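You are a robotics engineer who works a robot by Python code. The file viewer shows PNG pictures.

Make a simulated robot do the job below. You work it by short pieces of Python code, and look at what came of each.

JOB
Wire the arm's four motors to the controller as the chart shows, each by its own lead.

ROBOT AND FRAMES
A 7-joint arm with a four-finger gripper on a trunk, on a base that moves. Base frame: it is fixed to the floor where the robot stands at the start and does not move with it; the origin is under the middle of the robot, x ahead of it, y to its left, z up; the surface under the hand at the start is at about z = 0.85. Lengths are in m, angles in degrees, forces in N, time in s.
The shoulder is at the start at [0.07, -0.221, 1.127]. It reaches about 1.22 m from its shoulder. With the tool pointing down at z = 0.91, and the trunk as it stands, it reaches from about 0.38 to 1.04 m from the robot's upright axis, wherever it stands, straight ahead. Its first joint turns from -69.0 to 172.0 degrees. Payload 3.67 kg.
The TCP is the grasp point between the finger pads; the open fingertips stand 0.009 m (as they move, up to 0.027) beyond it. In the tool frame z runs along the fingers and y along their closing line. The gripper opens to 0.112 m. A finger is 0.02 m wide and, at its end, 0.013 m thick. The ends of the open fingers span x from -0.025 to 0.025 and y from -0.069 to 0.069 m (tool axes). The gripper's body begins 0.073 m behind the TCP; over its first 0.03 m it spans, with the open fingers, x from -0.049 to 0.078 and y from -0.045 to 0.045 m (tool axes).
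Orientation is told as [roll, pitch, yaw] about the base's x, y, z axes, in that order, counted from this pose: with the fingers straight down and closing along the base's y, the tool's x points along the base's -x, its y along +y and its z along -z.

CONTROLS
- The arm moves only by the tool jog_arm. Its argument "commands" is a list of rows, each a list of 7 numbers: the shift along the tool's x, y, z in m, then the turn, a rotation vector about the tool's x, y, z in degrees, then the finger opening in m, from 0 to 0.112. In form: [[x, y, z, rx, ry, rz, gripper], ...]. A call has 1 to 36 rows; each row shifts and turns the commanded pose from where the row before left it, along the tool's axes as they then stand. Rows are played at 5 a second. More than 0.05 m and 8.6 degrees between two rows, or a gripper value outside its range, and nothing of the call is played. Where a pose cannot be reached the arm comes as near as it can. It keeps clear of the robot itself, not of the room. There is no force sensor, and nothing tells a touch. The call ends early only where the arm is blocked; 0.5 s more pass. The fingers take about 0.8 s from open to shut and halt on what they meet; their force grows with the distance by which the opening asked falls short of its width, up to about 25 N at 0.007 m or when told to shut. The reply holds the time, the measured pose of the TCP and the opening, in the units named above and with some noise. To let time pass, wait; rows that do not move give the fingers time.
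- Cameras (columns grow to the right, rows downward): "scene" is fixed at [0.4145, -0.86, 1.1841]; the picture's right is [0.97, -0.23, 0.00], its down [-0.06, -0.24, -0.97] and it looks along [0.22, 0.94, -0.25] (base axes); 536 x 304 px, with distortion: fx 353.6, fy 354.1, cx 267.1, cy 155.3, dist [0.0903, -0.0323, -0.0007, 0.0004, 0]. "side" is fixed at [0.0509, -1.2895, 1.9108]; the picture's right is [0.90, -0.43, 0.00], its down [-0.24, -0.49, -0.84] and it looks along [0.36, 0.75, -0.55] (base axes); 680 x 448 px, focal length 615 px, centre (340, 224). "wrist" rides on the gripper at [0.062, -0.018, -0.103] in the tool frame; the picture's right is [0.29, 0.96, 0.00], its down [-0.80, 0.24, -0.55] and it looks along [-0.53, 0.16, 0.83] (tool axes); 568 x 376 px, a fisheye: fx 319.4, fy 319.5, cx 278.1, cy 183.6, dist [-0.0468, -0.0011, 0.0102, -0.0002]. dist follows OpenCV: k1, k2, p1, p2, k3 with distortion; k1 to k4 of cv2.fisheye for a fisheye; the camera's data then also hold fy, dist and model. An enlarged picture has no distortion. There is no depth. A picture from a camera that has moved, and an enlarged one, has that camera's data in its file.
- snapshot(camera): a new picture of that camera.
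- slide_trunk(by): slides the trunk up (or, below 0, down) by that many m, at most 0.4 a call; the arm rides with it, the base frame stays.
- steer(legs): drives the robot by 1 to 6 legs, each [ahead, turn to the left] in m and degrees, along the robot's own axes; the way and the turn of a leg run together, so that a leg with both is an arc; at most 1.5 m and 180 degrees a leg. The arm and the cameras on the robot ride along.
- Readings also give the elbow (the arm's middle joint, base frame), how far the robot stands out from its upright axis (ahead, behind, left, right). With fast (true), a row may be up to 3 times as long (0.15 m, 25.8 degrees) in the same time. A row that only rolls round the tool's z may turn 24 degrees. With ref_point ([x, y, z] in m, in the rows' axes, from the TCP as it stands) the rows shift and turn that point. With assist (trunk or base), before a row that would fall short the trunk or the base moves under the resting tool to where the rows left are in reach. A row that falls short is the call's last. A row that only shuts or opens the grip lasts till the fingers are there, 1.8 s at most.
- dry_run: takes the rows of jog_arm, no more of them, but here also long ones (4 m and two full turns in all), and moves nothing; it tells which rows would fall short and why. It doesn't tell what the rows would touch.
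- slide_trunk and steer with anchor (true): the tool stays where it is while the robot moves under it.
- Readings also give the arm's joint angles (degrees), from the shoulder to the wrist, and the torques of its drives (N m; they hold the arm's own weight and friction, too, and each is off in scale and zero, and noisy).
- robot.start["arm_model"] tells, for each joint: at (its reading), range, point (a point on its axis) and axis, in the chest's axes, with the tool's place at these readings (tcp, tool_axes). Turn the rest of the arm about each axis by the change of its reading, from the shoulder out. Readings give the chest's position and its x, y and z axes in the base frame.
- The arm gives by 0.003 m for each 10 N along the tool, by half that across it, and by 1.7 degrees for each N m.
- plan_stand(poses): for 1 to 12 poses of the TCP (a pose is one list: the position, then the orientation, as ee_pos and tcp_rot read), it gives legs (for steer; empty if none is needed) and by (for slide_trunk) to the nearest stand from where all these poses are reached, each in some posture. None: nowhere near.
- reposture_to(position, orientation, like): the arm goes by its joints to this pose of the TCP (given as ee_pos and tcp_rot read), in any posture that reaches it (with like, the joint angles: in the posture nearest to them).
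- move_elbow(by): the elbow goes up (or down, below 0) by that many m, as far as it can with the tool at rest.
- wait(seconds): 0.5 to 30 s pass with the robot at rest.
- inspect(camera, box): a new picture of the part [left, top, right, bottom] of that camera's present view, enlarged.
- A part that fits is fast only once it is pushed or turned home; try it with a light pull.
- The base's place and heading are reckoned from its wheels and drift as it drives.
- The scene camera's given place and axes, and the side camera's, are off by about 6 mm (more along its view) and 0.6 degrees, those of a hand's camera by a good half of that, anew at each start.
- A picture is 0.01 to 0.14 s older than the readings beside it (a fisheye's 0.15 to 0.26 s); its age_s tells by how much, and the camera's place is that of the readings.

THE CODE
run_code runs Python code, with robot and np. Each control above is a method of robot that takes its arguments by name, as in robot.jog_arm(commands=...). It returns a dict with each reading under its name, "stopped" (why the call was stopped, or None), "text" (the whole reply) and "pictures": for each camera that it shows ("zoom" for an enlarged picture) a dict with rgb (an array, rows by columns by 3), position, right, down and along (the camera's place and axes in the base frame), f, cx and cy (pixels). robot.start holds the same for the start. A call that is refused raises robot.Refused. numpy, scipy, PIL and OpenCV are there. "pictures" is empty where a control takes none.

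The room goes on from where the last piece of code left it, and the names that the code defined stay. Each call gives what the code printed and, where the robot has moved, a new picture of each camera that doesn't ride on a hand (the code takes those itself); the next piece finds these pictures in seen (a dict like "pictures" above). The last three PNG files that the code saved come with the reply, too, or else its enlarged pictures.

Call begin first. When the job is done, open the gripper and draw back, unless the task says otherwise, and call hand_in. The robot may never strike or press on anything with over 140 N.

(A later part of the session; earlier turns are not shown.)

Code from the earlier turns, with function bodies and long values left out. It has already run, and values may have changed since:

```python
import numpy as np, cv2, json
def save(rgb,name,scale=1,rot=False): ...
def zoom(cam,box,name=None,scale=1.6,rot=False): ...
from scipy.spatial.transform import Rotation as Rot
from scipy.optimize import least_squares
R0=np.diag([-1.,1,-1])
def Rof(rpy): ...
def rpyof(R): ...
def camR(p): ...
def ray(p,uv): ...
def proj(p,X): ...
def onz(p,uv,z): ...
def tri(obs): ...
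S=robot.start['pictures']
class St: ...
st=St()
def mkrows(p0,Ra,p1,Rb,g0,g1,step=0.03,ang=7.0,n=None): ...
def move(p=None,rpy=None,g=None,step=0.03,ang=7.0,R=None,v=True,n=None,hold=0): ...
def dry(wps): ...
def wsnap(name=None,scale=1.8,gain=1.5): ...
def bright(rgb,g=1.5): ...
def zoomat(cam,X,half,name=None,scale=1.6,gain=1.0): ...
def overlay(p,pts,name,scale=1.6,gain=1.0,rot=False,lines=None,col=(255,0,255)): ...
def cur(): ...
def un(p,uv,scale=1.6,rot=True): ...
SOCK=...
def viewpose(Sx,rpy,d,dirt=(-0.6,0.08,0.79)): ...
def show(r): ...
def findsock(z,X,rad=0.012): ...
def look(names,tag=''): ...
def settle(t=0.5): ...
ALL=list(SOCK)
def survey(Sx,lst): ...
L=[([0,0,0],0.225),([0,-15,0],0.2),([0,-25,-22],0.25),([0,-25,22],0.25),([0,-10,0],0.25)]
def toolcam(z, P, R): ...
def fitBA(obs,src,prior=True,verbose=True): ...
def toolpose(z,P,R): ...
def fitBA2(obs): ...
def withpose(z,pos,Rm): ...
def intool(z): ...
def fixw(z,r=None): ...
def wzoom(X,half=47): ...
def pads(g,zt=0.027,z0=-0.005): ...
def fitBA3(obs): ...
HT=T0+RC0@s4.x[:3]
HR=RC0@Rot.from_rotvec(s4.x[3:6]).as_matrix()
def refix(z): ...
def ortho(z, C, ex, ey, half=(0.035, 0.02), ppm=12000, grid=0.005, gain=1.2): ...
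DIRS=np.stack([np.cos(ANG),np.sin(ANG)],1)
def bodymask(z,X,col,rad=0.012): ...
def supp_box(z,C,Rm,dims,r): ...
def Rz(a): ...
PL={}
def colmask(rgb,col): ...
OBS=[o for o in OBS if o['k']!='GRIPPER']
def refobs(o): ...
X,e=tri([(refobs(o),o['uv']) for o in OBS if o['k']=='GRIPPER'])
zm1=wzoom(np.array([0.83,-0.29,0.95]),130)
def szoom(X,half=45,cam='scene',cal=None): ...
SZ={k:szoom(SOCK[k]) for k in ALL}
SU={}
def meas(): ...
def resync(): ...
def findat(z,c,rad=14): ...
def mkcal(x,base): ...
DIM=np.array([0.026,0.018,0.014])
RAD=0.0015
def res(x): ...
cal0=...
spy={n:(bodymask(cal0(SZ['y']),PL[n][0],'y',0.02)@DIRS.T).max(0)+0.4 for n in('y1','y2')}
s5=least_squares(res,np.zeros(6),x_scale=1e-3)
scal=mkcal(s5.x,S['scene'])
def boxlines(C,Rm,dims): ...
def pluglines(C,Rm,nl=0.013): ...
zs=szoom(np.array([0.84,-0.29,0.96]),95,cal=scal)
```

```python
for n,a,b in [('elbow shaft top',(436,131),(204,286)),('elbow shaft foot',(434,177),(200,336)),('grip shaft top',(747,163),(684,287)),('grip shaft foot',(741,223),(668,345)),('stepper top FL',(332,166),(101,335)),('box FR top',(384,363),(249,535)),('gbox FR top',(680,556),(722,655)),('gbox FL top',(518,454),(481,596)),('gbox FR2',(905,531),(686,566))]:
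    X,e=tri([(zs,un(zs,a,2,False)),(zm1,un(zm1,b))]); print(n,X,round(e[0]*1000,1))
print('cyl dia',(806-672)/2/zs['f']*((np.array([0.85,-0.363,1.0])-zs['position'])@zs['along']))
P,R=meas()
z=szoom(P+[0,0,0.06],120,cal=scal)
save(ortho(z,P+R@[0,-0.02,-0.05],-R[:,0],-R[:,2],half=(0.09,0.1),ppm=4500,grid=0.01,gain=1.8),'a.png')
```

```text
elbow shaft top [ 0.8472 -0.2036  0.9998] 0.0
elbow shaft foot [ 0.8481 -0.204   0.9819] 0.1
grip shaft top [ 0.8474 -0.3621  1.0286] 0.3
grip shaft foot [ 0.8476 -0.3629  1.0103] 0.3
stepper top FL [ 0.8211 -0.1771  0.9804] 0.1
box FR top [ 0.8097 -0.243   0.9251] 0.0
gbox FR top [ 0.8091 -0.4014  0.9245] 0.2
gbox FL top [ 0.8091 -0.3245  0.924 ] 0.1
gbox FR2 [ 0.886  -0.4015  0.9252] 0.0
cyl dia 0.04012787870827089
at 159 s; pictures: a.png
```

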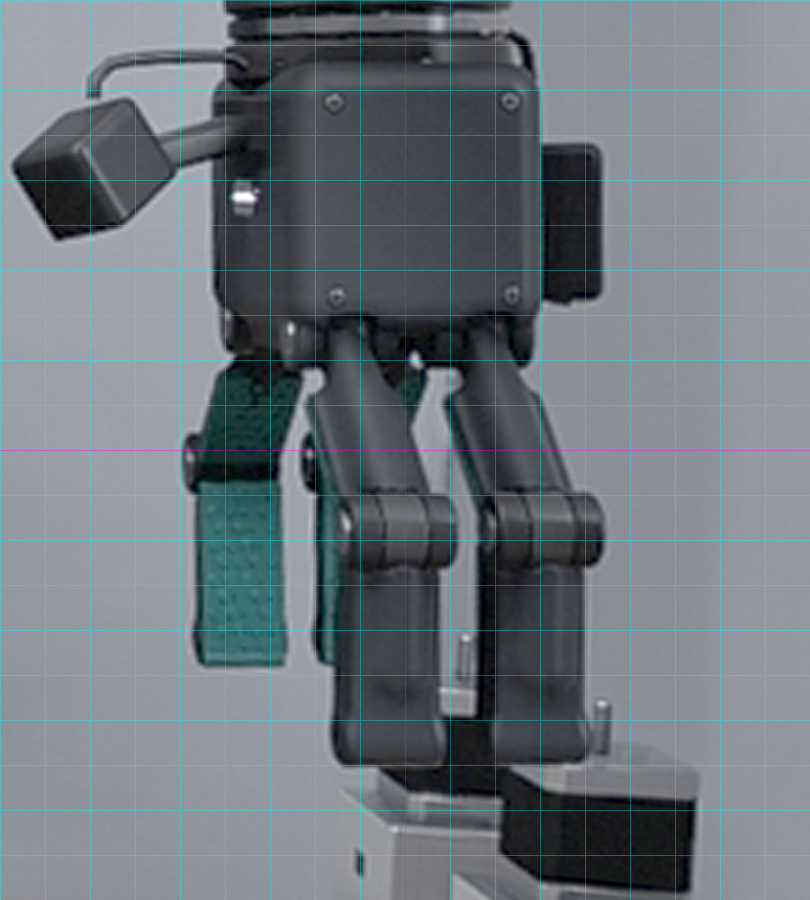

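```python
move([0.56,0.1,1.22],[0,0,0],hold=2); settle()
# calibrate side camera roughly
DZ={k:szoom(SOCK[k],57,'side') for k in ALL}
save(np.vstack([np.hstack([cv2.resize(DZ[k]['rgb'],None,fx=.5,fy=.5,interpolation=cv2.INTER_AREA) for k in ALL[i:i+4]]) for i in range(0,8,4)]),'a.png')
def topmap(z,name=None,gain=1.1):
    im=ortho(z,[0.70,0.04,0.853],[0,-1,0],[1,0,0],half=(0.56,0.28),ppm=1100,grid=0,gain=gain)
    H,W=im.shape[:2]
    for y in np.arange(-0.5,0.6,0.1):
        u=int(W/2-(y-0.04)*1100); cv2.line(im,(u,0),(u,H),(90,140,140),1); cv2.putText(im,'%.1f'%y,(u+2,H-5),0,0.4,(255,255,0))
    for x in np.arange(0.5,1.0,0.1):
        v=int(H/2-(x-0.7)*1100); cv2.line(im,(0,v),(W,v),(90,140,140),1); cv2.putText(im,'%.1f'%x,(2,v-3),0,0.4,(255,255,0))
    if name: save(im,name)
    return im
topmap(S['side'],'b.png');
```

```text
t 162.0 pos [0.5587, 0.0984, 1.2212] rot [-0.1, -0.1, -0.1] gap 0.1116 q [142.6, 39.0, 65.6, 116.0, 130.2, 85.1, -93.8] elb [0.5001, -0.3775, 1.4628] stop None
   err mm [-1.3 -1.6  1.2] deg [-0.1001 -0.0999 -0.1001]
at 162 s; pictures: scene, side, a.png, b.png
```

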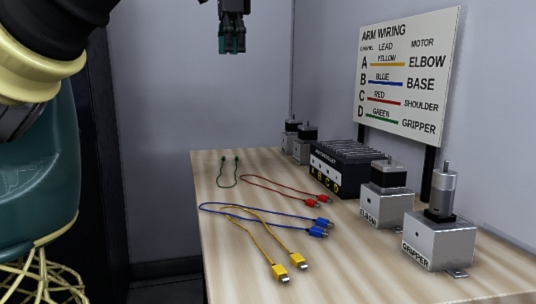

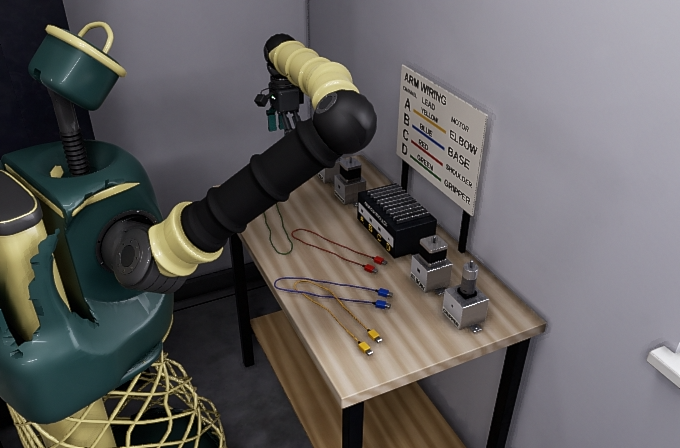

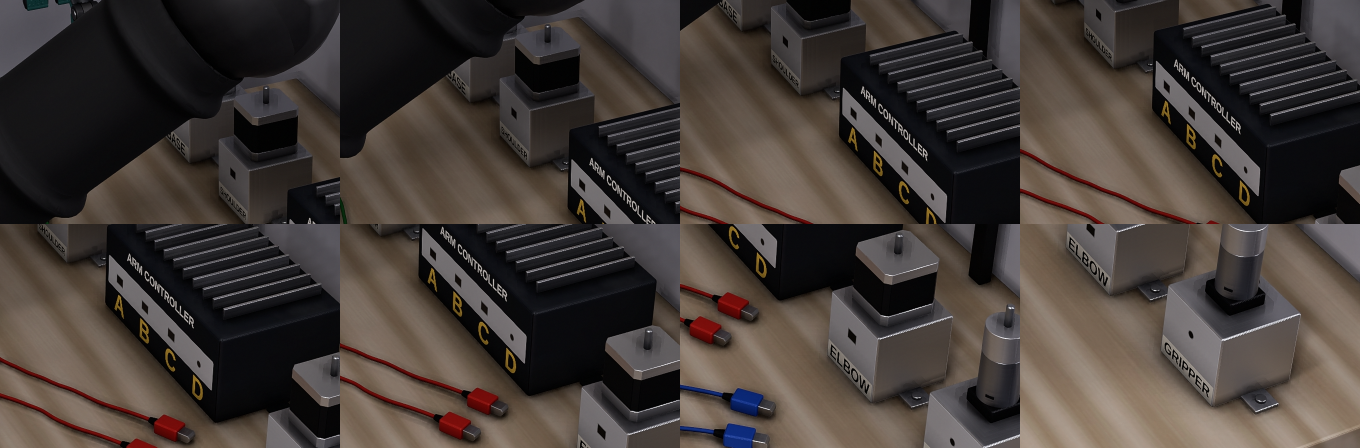

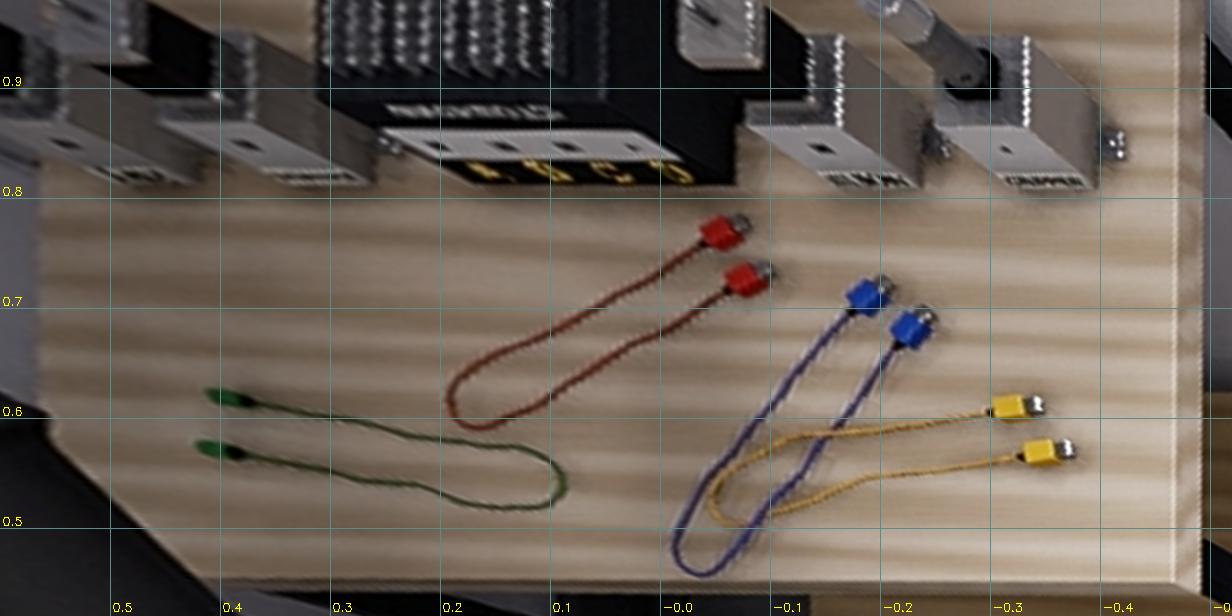

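```python
def goto(p,rpy=None,R=None,g=None,tol=0.0008,it=3,step=0.02,ang=6,v=True):
    R=R if R is not None else Rof(rpy); p=np.array(p,float)
    for i in range(it+1):
        resync(); e=p-st.p; ea=np.degrees(np.linalg.norm(Rot.from_matrix(R@st.R.T).as_rotvec()))
        if (np.linalg.norm(e)<tol and ea<0.35 and (g is None or g==st.g)) or i==it: break
        d=np.linalg.norm(e)
        r=move(p,R=R,g=g,step=step if d>0.012 else 0.003,ang=ang,v=False,hold=1)
        if r['stopped']: break
    if v: print('goto',np.round(st.p,4),np.round(rpyof(st.R),1),'err',np.round((st.p-p)*1000,1),'gap',st.last['finger_gap'],'elb',st.last['elbow'],'it',i)
def fitplug(views,X0,yaw0,col,dims=None,rad=None,fixz=0.857):
    dims=DIM if dims is None else dims; rad=RAD if rad is None else rad
    X0=np.array(X0,float); ms=[bodymask(z,X0,col,0.02) for z in views]
    vs=[(z,(m@DIRS.T).max(0)+0.4) for z,m in zip(views,ms) if m is not None]
    def res(x):
        out=[]
        for i,(z,s_) in enumerate(vs):
            sc=np.linalg.norm(x[:3]-z['position'])/z['f']*1000
            out+=list((supp_box(z,x[:3]+x[4+3*i:7+3*i],Rz(x[3]*1000),dims,rad)-s_)*sc)
        return np.array(out+list(x[4:]*1000*0.6)+[(x[2]-fixz)*1000*1.0])
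    s=least_squares(res,np.array(list(X0)+[yaw0/1000]+[0]*3*len(vs)),x_scale=1e-3,loss='soft_l1',f_scale=0.3)
    print('plug',np.round(s.x[:3],4),'yaw %.1f'%(s.x[3]*1000),'rms %.2f'%np.sqrt(np.mean(s.fun**2)),'n',len(vs),'off',np.round(s.x[4:]*1000,1))
    return s.x[:3].copy(),s.x[3]*1000
move([0.68,-0.02,1.02],[0,0,-40],v=False)
move([0.715,-0.045,0.975],[0,0,-62],g=0.08,hold=3); settle()
v1=wzoom(np.array([0.74,-0.08,0.857]),80); v2=szoom(np.array([0.74,-0.08,0.857]),cal=scal)
PL['r2']=fitplug([v1,v2],[0.760,-0.066,0.857],-62,'r'); PL['r1']=fitplug([v1,v2],[0.719,-0.088,0.857],-62,'r')
ln=sum([pluglines(PL[n][0],Rz(PL[n][1])) for n in('r1','r2')],[])
overlay(v1,None,'a.png',gain=1.3,rot=True,lines=ln); overlay(v2,None,'b.png',scale=2,lines=ln)
```

```text
t 166.3 pos [0.7146, -0.047, 0.9742] rot [0.1, 0.1, -62.0] gap 0.0795 q [134.4, 50.8, 41.1, 116.0, 109.8, 68.9, -48.2] elb [0.5233, -0.4546, 1.357] stop None
   err mm [-0.4 -2.  -0.8] deg [ 0.1352 -0.0413 -0.0001]
plug [ 0.7635 -0.067   0.8568] yaw -62.8 rms 0.82 n 2 off [ 0.1 -1.  -1.8 -0.1  1.3 -0. ]
plug [ 0.7213 -0.0908  0.8567] yaw -62.2 rms 0.88 n 2 off [ 0.4 -1.3 -3.9 -0.4  1.7 -0.1]
at 167 s; pictures: scene, side, a.png, b.png
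```

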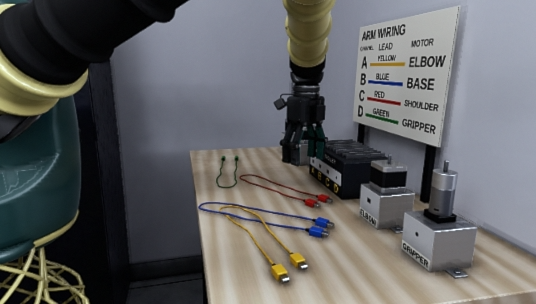

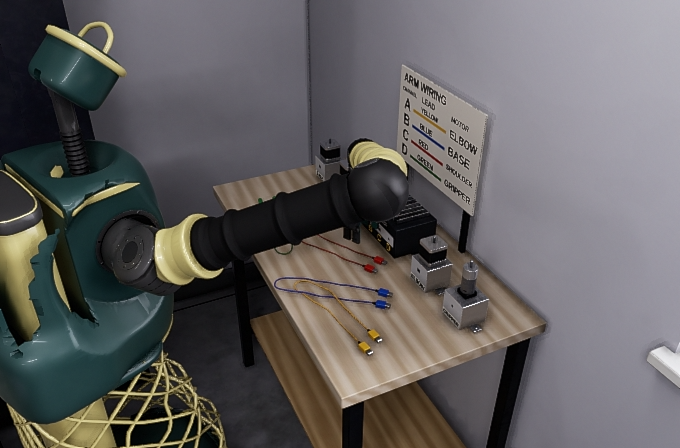

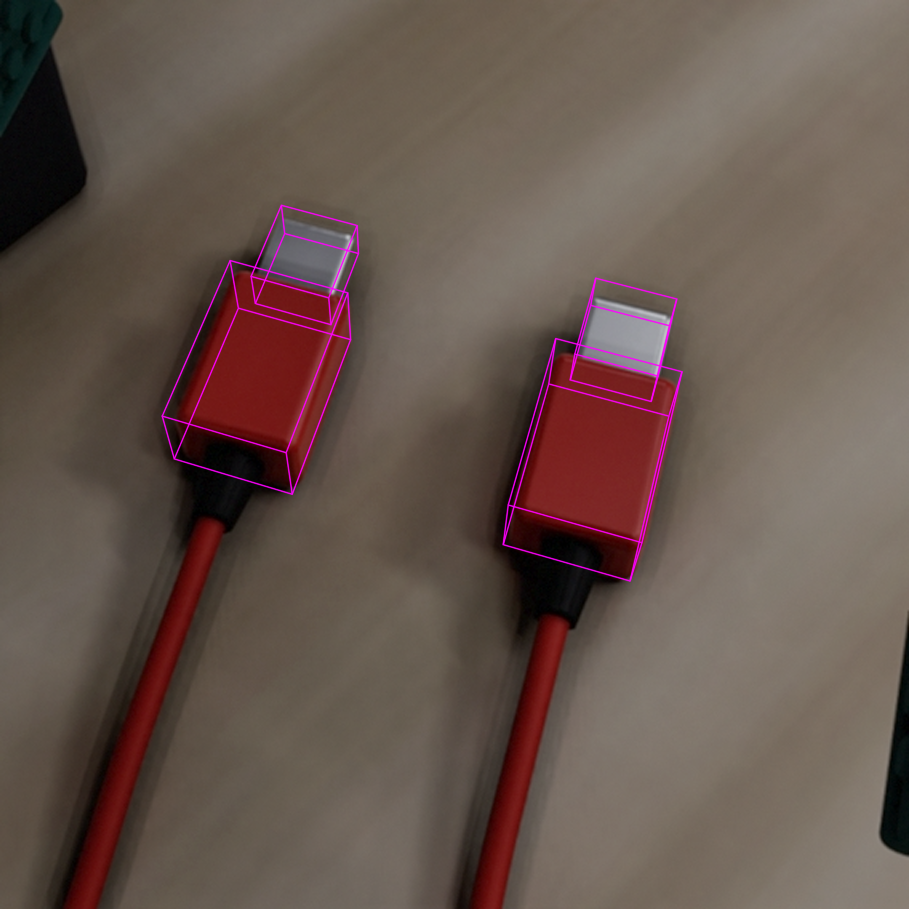

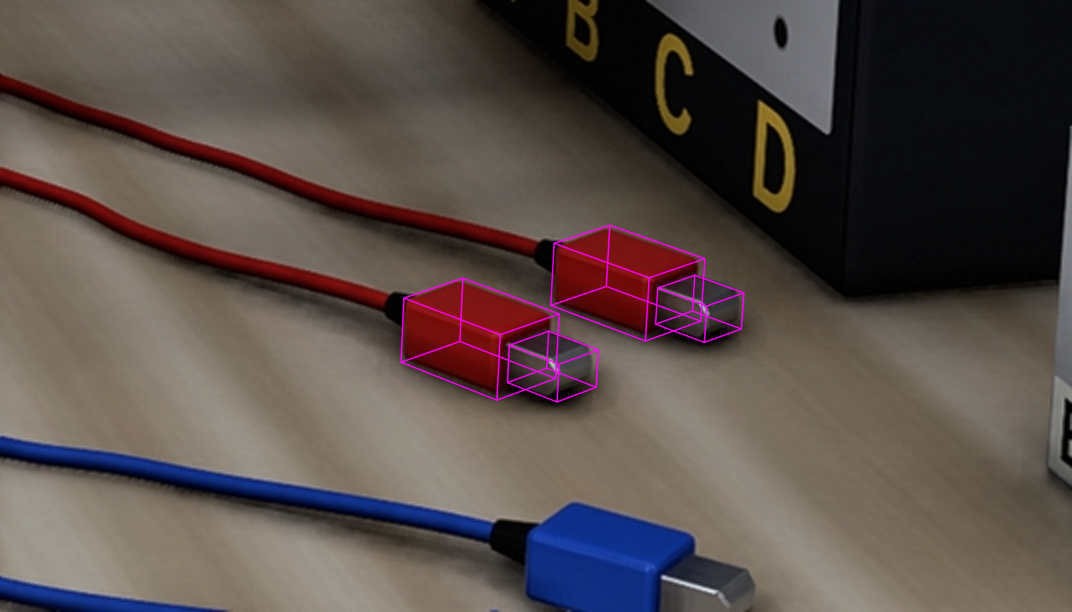

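```python
VR=[v1,v2]
for p,rpy in [([0.715,-0.085,0.93],[0,10,-62]),([0.70,-0.075,0.93],[0,-12,-15])]:
    move(p,rpy,g=0.112,hold=2,step=0.02); settle(); VR.append(wzoom(np.array([0.745,-0.082,0.857]),90))
def fitdims(views,X0,yaw0,col):
    ms=[bodymask(z,np.array(X0),col) for z in views]; sp=[(m@DIRS.T).max(0)+0.0 for m in ms]
    def res(x):
        out=[]
        for i,(z,s_) in enumerate(zip(views,sp)):
            sc=np.linalg.norm(x[:3]-z['position'])/z['f']*1000
            out+=list((supp_box(z,x[:3]+x[8+3*i:11+3*i],Rz(x[3]*1000),x[4:7],x[7])-s_)*sc)
        return np.array(out+list(x[8:]*1000*0.6))
    s=least_squares(res,np.array(list(X0)+[yaw0/1000,0.026,0.018,0.014,0.0015]+[0]*3*len(views)),x_scale=1e-3,loss='soft_l1',f_scale=0.3)
    print(s.x[:3],s.x[3]*1000,s.x[4:8]*1000,np.sqrt(np.mean(s.fun**2)),np.round(s.x[8:]*1000,1)); return s.x
x2=fitdims(VR,*PL['r2'],'r'); x1=fitdims(VR,*PL['r1'],'r')
C=x1[:3]; Rm=Rz(x1[3]*1000); off=x1[8:].reshape(-1,3)
save(np.vstack([ortho(VR[2],C+off[2]+[0,0,0.004],Rm[:,0],Rm[:,1],half=(0.04,0.012)),ortho(VR[1],C+off[1]-Rm[:,1]*0.006,Rm[:,0],[0,0,1],half=(0.04,0.012),gain=1.5),ortho(VR[3],C+off[3]-Rm[:,1]*0.006,Rm[:,0],[0,0,1],half=(0.04,0.012),gain=1.5)]),'a.png')
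```

```text
t 168.2 pos [0.7151, -0.0869, 0.931] rot [0.1, 9.9, -61.9] gap 0.1116 q [131.6, 59.8, 40.1, 115.7, 111.6, 65.1, -56.5] elb [0.5069, -0.5183, 1.2996] stop None
   err mm [ 0.1 -1.9  1. ] deg [-0.0419 -0.134   0.0827]
t 170.8 pos [0.699, -0.0756, 0.9315] rot [0.0, -11.7, -14.9] gap 0.1116 q [133.9, 54.4, 38.3, 124.9, 90.4, 66.8, -83.6] elb [0.5169, -0.4873, 1.3348] stop None
   err mm [-1.  -0.6  1.5] deg [0.0774 0.2898 0.1   ]
[ 0.7622 -0.0666  0.8587] -61.998733839048846 [25.4597 18.2568 13.5917  2.0522] 0.4800371859301512 [-0.2 -0.4 -0.   0.5 -0.3 -1.2 -0.7  0.4  0.4  0.3  0.3  0.1]
[ 0.7202 -0.089   0.8588] -62.290860726001235 [26.4392 18.4076 14.3422  2.9131] 0.6378021105185376 [ 0.4 -1.2 -1.4  0.5 -0.4 -1.9 -0.8  1.3  2.7 -0.2  0.4  0.4]
at 171 s; pictures: scene, side, a.png
```

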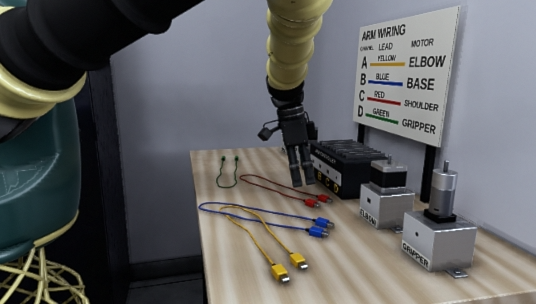

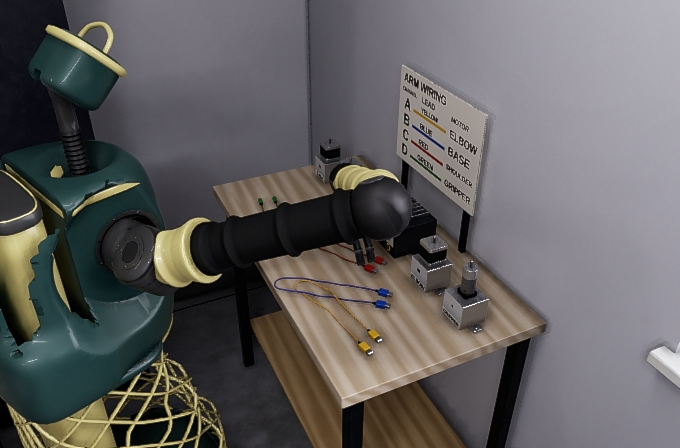

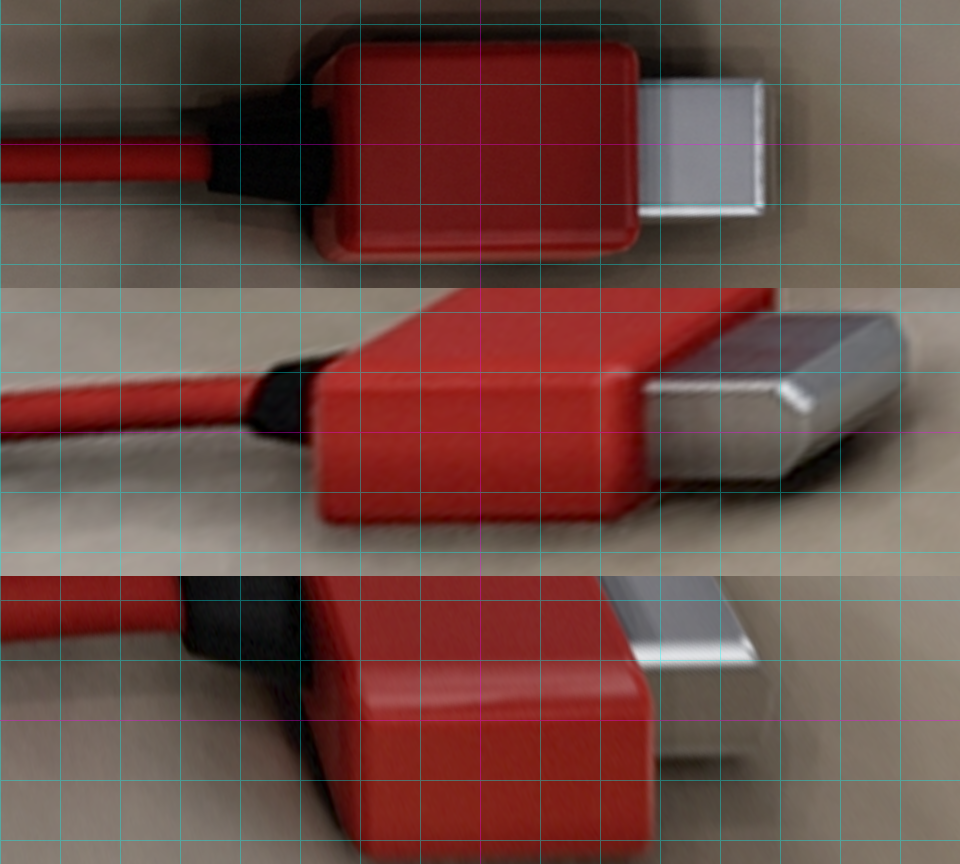

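```python
DIM=np.array([0.025,0.017,0.013]); RAD=0.0015
def onx(p,uv,x):
    o,d=ray(p,uv); return o+d*(x-o[0])/d[0]
print('top corner',onx(zs,un(zs,(178,176),2,False),0.809),'bottom',onx(zs,un(zs,(167,384),2,False),0.809))
o,d=ray(zs,un(zs,(191,130),2,False)); print('fin',o+d*(-0.045-o[1])/d[1])
def pluglines(C,Rm,nl=0.013):
    C=np.array(C); V=lambda a,b,c:C+Rm@np.array([a,b,c]); h=DIM[0]/2
    tip=[V(h+nl,b,c) for b,c in((-.004,-.002),(.004,-.002),(.004,.002),(-.004,.002),(-.004,-.002))]
    return boxlines(C,Rm,DIM)+boxlines(C+Rm@[h+(nl-.002)/2,0,0],Rm,[nl-.002,0.0116,0.0078])+[tip]
PL['r2']=fitplug(VR,*PL['r2'],'r',fixz=0.8565); PL['r1']=fitplug(VR,*PL['r1'],'r',fixz=0.8565)
def graspose(C,yaw,back=0.0175,z=0.878): 
    p=np.array(C)-Rz(yaw)[:,0]*back; p[2]=z; return p
pg=graspose(*PL['r2']); print(pg)
move([0.72,-0.05,0.96],[0,0,-62],g=0.03,v=False)
goto(pg+[0,0,0.04],[0,0,PL['r2'][1]],g=0.03)
z=szoom(st.p+[0.01,0,0.04],95,cal=scal); save(bright(z['rgb'],1.6),'a.png',2)
z=szoom(st.p+[0.01,0,0.04],80,'side'); save(bright(z['rgb'],1.6),'b.png',1.5)
wsnap('c.png');
```

```text
top corner [ 0.809  -0.0727  0.9492] bottom [ 0.809  -0.0764  0.8541]
fin [ 0.8277 -0.045   0.9623]
plug [ 0.7597 -0.0663  0.8617] yaw -62.2 rms 0.66 n 4 off [ 0.2  0.7  1.9  0.4 -6.2 -1.9 -0.3  0.3  2.  -0.2 -0.2  0.3]
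plug [ 0.7182 -0.0883  0.8618] yaw -62.5 rms 0.79 n 4 off [ 1.4 -0.   0.2  0.3 -5.7 -2.7 -0.3  1.6  5.8 -0.8  0.1  1.3]
[ 0.7515 -0.0508  0.878 ]
goto [ 0.752  -0.0498  0.918 ] [ -0.1   0.1 -62.1] err [ 0.5  1.  -0. ] gap 0.0298 elb [0.5489, -0.4409, 1.3304] it 3
at 177 s; pictures: scene, side, a.png, b.png, c.png
```

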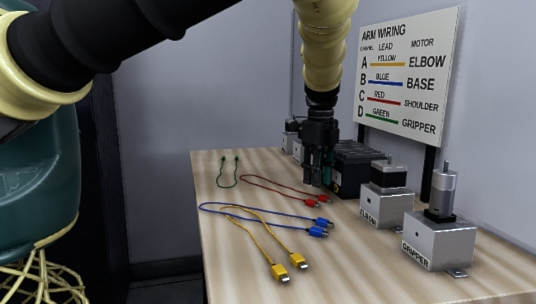

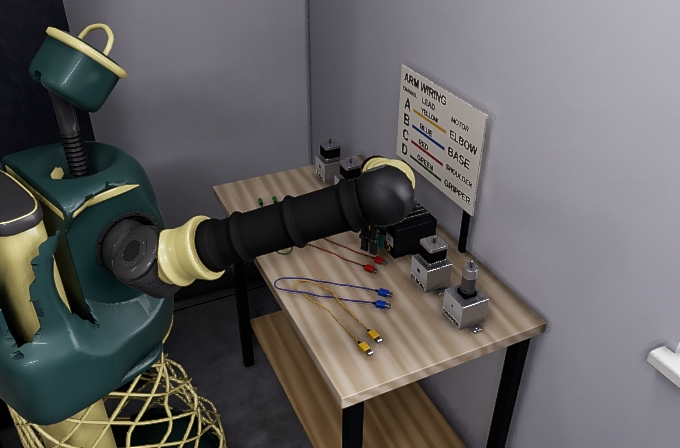

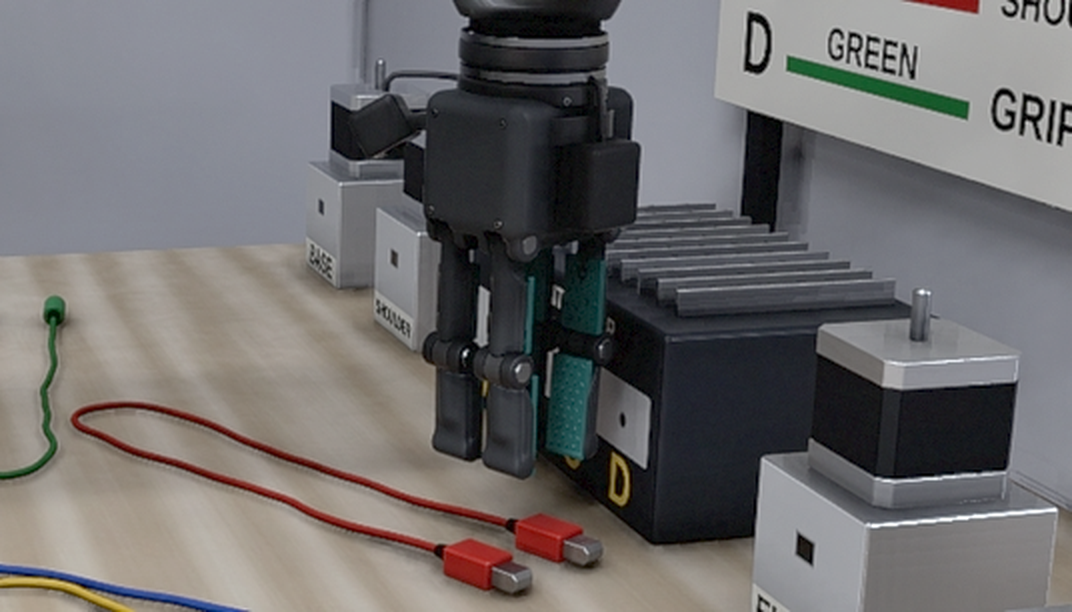

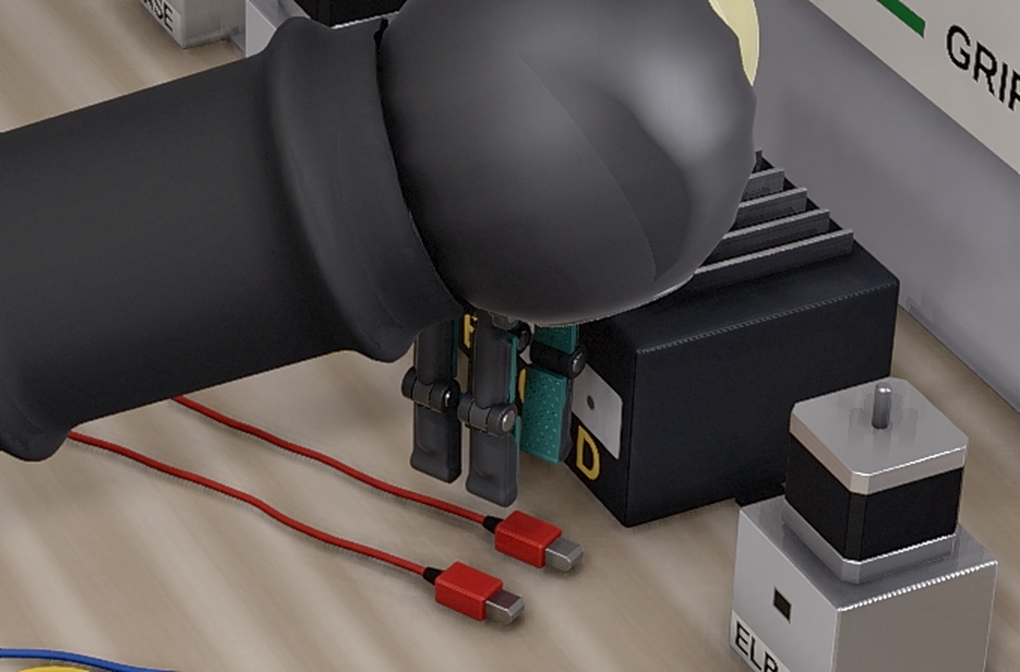

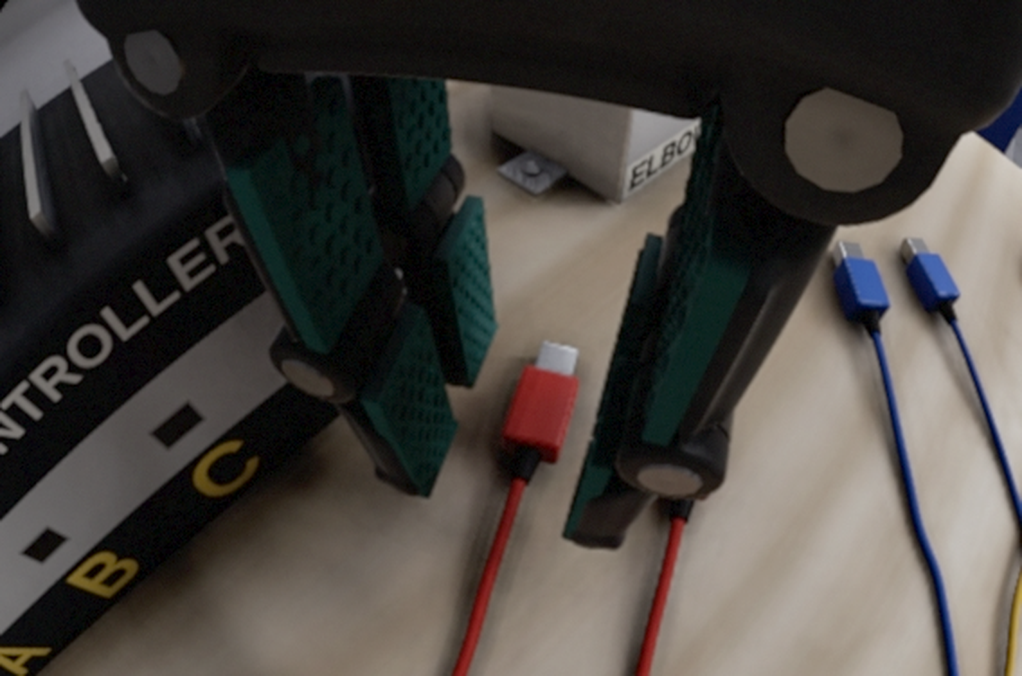

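```python
DIM=np.array([0.0255,0.0178,0.014]); RAD=0.0018
def fitplug(views,X0,yaw0,col,dims=None,rad=None,fixz=0.857,v=True):
    dims=DIM if dims is None else dims; rad=RAD if rad is None else rad
    X0=np.array(X0,float); X0[2]=fixz; ms=[bodymask(z,X0,col,0.02) for z in views]
    vs=[(z,(m@DIRS.T).max(0)) for z,m in zip(views,ms) if m is not None]
    def res(x):
        out=[]
        for i,(z,s_) in enumerate(vs):
            X=np.array([x[0],x[1],fixz]); o=x[3+3*i:6+3*i]
            sc=np.linalg.norm(X-z['position'])/z['f']*1000
            out+=list((supp_box(z,X+z['right']*o[0]+z['down']*o[1],Rz(x[2]*1000),dims,rad)-s_)*sc+o[2]*1000)
        return np.array(out+list(x[3:]*1000*0.5))
    s=least_squares(res,np.array(list(X0[:2])+[yaw0/1000]+[0]*3*len(vs)),x_scale=1e-3,loss='soft_l1',f_scale=0.3)
    if v: print('plug',np.round(s.x[:2],4),'yaw %.1f'%(s.x[2]*1000),'rms %.2f'%np.sqrt(np.mean(s.fun**2)),'n',len(vs),'off',np.round(s.x[3:]*1000,1))
    return np.array([s.x[0],s.x[1],fixz]),s.x[2]*1000
v3=wzoom(np.array([0.7625,-0.0667,0.857]),47)
for V in ([v3],[VR[0]],[VR[2]],[VR[3]],VR+[v3]): PL['r2']=fitplug(V,[0.7625,-0.0667,0.857],-62,'r')
PL['r1']=fitplug(VR,[0.72,-0.089,0.857],-62,'r')
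overlay(v3,None,'a.png',gain=1.3,rot=True,lines=pluglines(PL['r2'][0],Rz(PL['r2'][1])))
pg=graspose(*PL['r2']); print(pg)
goto(pg+[0,0,0.014],[0,0,PL['r2'][1]],step=0.008)
z=szoom(st.p+[0.02,0,0.035],70,cal=scal); save(bright(z['rgb'],1.8),'b.png',2)
wsnap('c.png');
```

```text
plug [ 0.7633 -0.0664] yaw -64.1 rms 0.35 n 1 off [-0.   0.   0.3]
plug [ 0.7627 -0.0675] yaw -62.7 rms 0.20 n 1 off [ 0. -0.  0.]
plug [ 0.7625 -0.0662] yaw -62.0 rms 0.15 n 1 off [0.  0.  0.2]
plug [ 0.7641 -0.0663] yaw -62.0 rms 0.16 n 1 off [-0.  0.  0.]
plug [ 0.763  -0.0665] yaw -62.5 rms 0.46 n 5 off [-0.9  0.4  0.  -0.1 -0.3 -0.2 -0.1 -0.6  0.2  0.2  0.8 -0.   0.2  0.1  0.3]
plug [ 0.7208 -0.0891] yaw -62.5 rms 0.61 n 4 off [-0.9  0.8 -0.1 -0.   0.2 -0.2  0.3 -0.9  0.7  0.2  0.5  0.1]
[ 0.7549 -0.051   0.878 ]
goto [ 0.7552 -0.0509  0.8929] [ -0.2  -0.1 -62.6] err [0.3 0.1 0.9] gap 0.0298 elb [0.5585, -0.4353, 1.3239] it 3
at 182 s; pictures: scene, side, a.png, b.png, c.png
```

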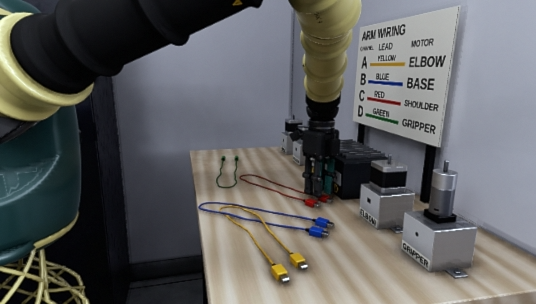

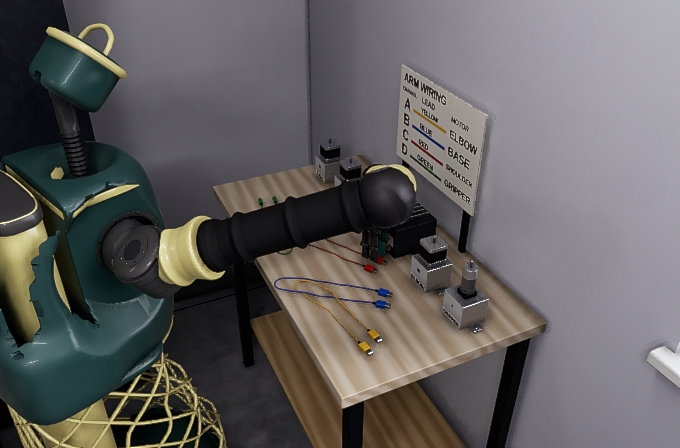

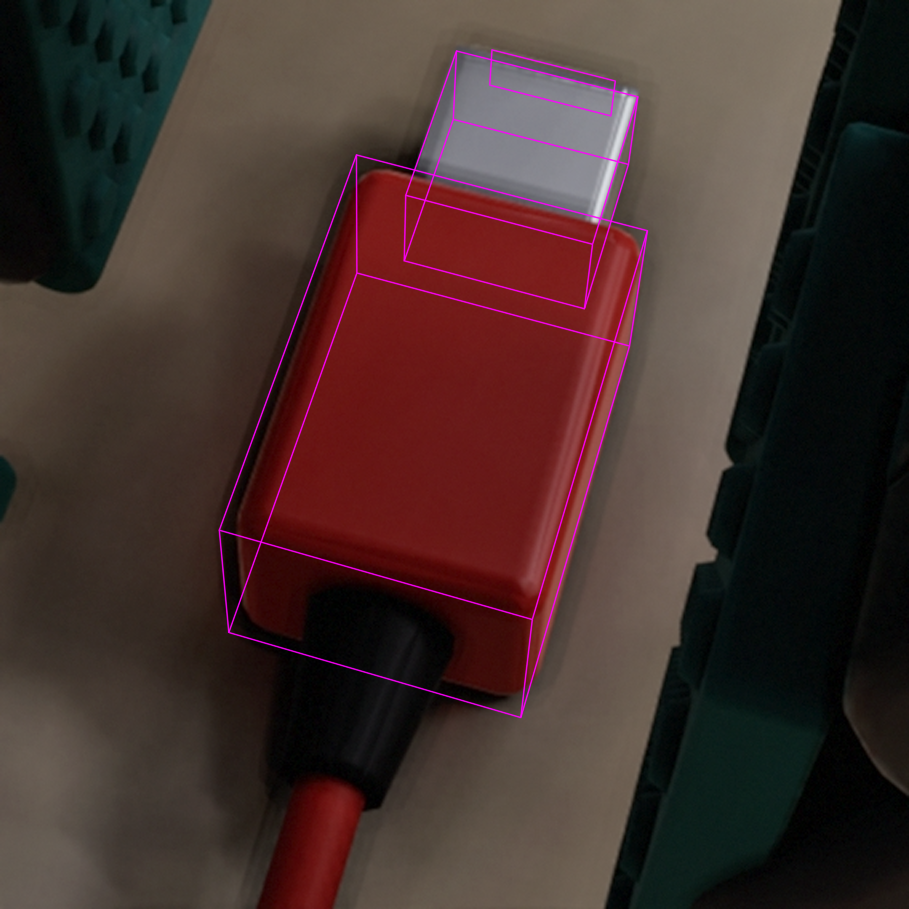

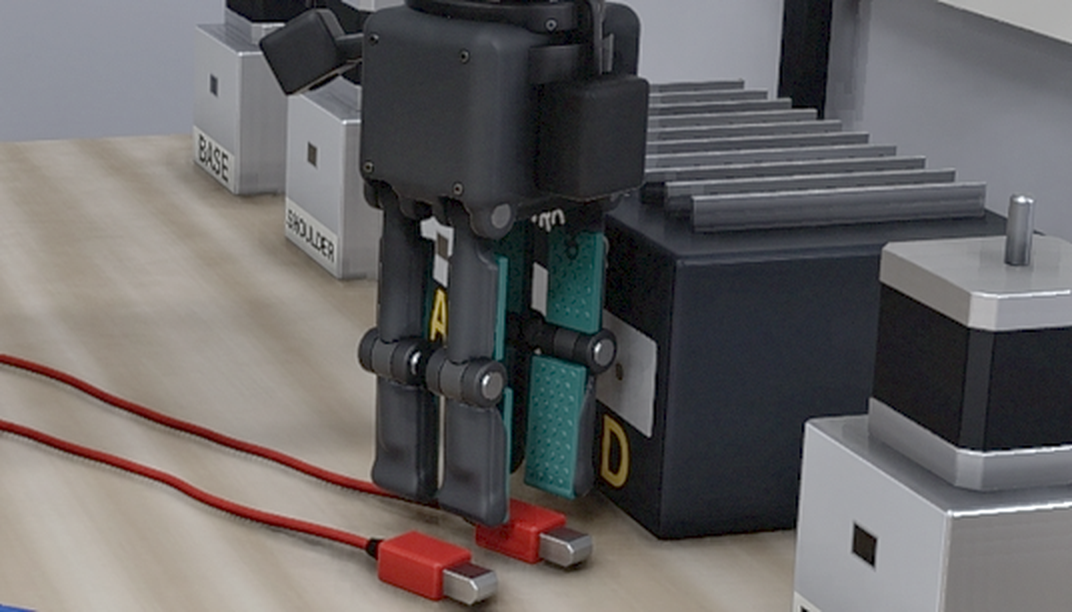

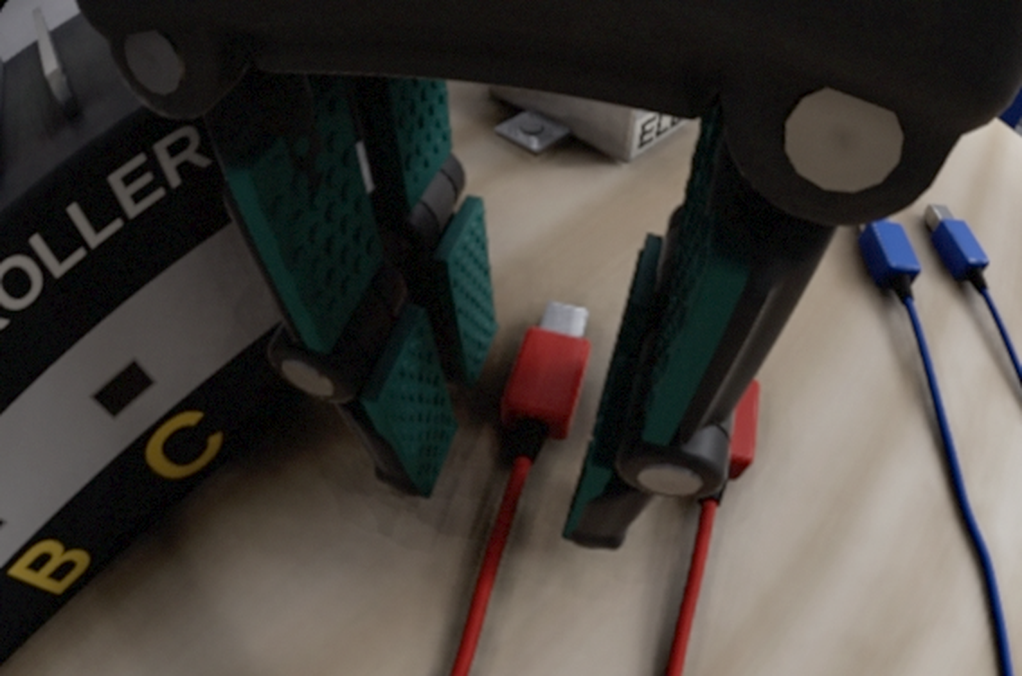

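```python
goto(pg,[0,0,PL['r2'][1]],step=0.004,it=2)
z=szoom(st.p+[0.01,0,-0.01],45,cal=scal); overlay(z,None,'a.png',scale=2,gain=1.6,lines=[[st.p+st.R@np.array(q) for q in L_] for L_ in pads(0.03,0.026)])
print(st.last['joint torques'])
r=move(g=0.02,hold=2); r=move(g=0.008,hold=4); settle()
z=szoom(st.p+[0.01,0,-0.01],45,cal=scal); save(bright(z['rgb'],1.6),'b.png',2)
zh=wzoom(st.p+st.R@[-0.02,0,0.018],60); overlay(intool(zh),None,'c.png',gain=1.5,rot=True,lines=pluglines([-0.0175,0,0.021],R0))
```

```text
goto [ 0.7555 -0.0508  0.8787] [  0.2  -0.5 -62.5] err [0.6 0.2 0.7] gap 0.0298 elb [0.5608, -0.4329, 1.3171] it 2
[36.19, -17.16, 18.08, -0.32, 0.03, 0.42, -0.47]
t 186.3 pos [0.7556, -0.0498, 0.8775] rot [0.2, -0.4, -62.6] gap 0.0202 q [125.7, 48.7, 39.2, 110.9, 104.8, 62.2, -49.3] elb [0.5565, -0.4308, 1.3186] stop None
   err mm [ 0.1073  1.0016 -1.1865] deg [ 0.0621  0.0586 -0.0538]
t 187.7 pos [0.756, -0.0502, 0.8772] rot [0.1, -0.3, -62.5] gap 0.0179 q [125.6, 48.7, 39.1, 110.8, 104.9, 62.2, -49.4] elb [0.5603, -0.4317, 1.3132] stop None
   err mm [ 0.5073  0.6016 -1.4865] deg [0.1046 0.1935 0.0456]
at 188 s; pictures: scene, side, a.png, b.png, c.png
```

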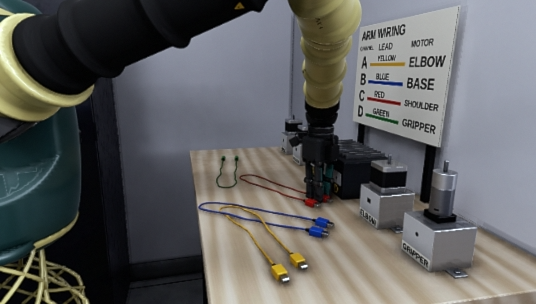

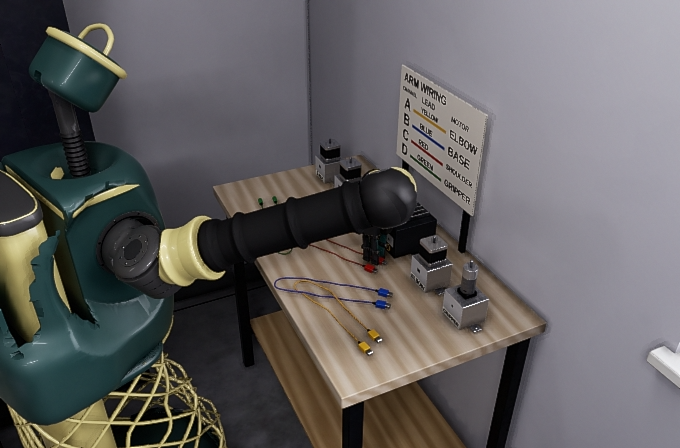

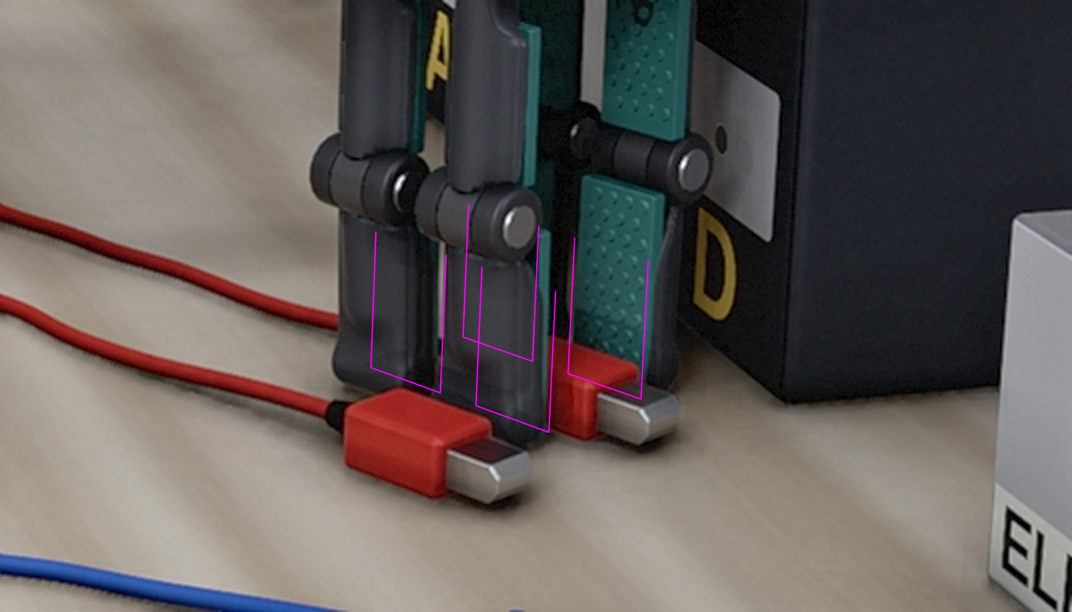

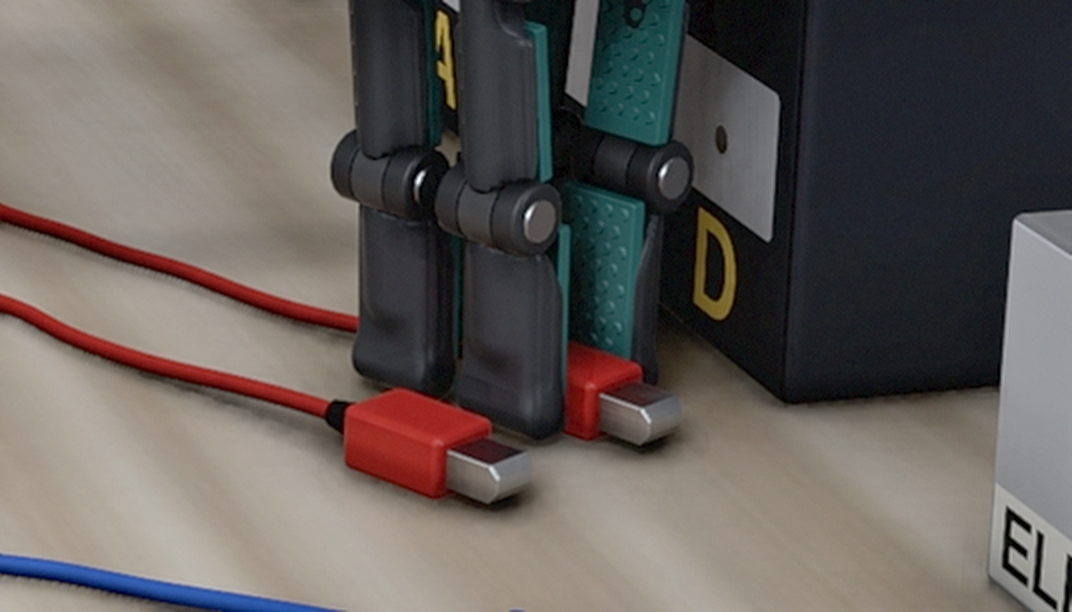

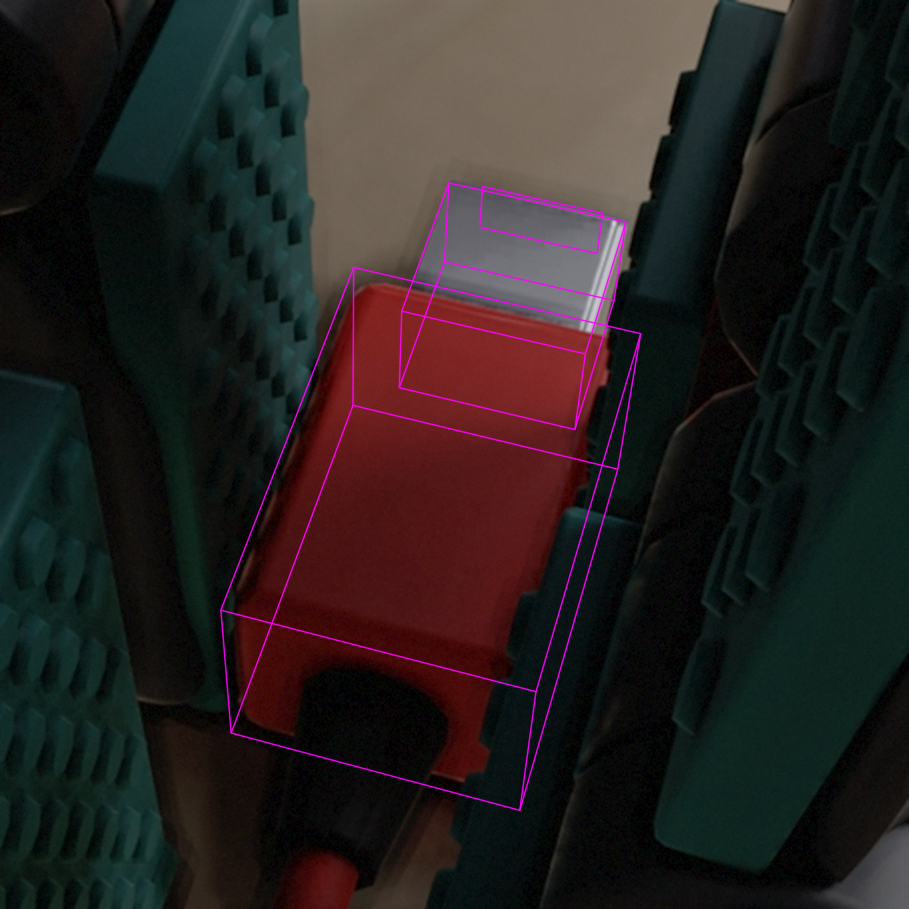

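```python
move(st.p+[-0.006,0,0.03],step=0.008,v=False)
move([0.735,-0.03,0.98],[0,0,-45],step=0.015,v=False)
move([0.73,0.12,1.0],[0,0,0],step=0.015,ang=5,v=False)
move([0.735,0.297,0.97],[0,0,0],step=0.015)
settle()
wsnap('a.png');
z=szoom(np.array([0.68,0.15,0.88]),90,cal=scal); save(bright(z['rgb'],1.2),'b.png',2)
```

```text
t 196.7 pos [0.7369, 0.2991, 0.9718] rot [0.4, 0.0, -0.1] gap 0.0179 q [115.6, 17.9, 60.4, 88.5, 116.3, 71.0, -100.3] elb [0.6204, -0.1516, 1.33] stop None
   err mm [1.9 2.1 1.8] deg [ 0.4    -0.0003 -0.1   ]
at 197 s; pictures: scene, side, a.png, b.png
```

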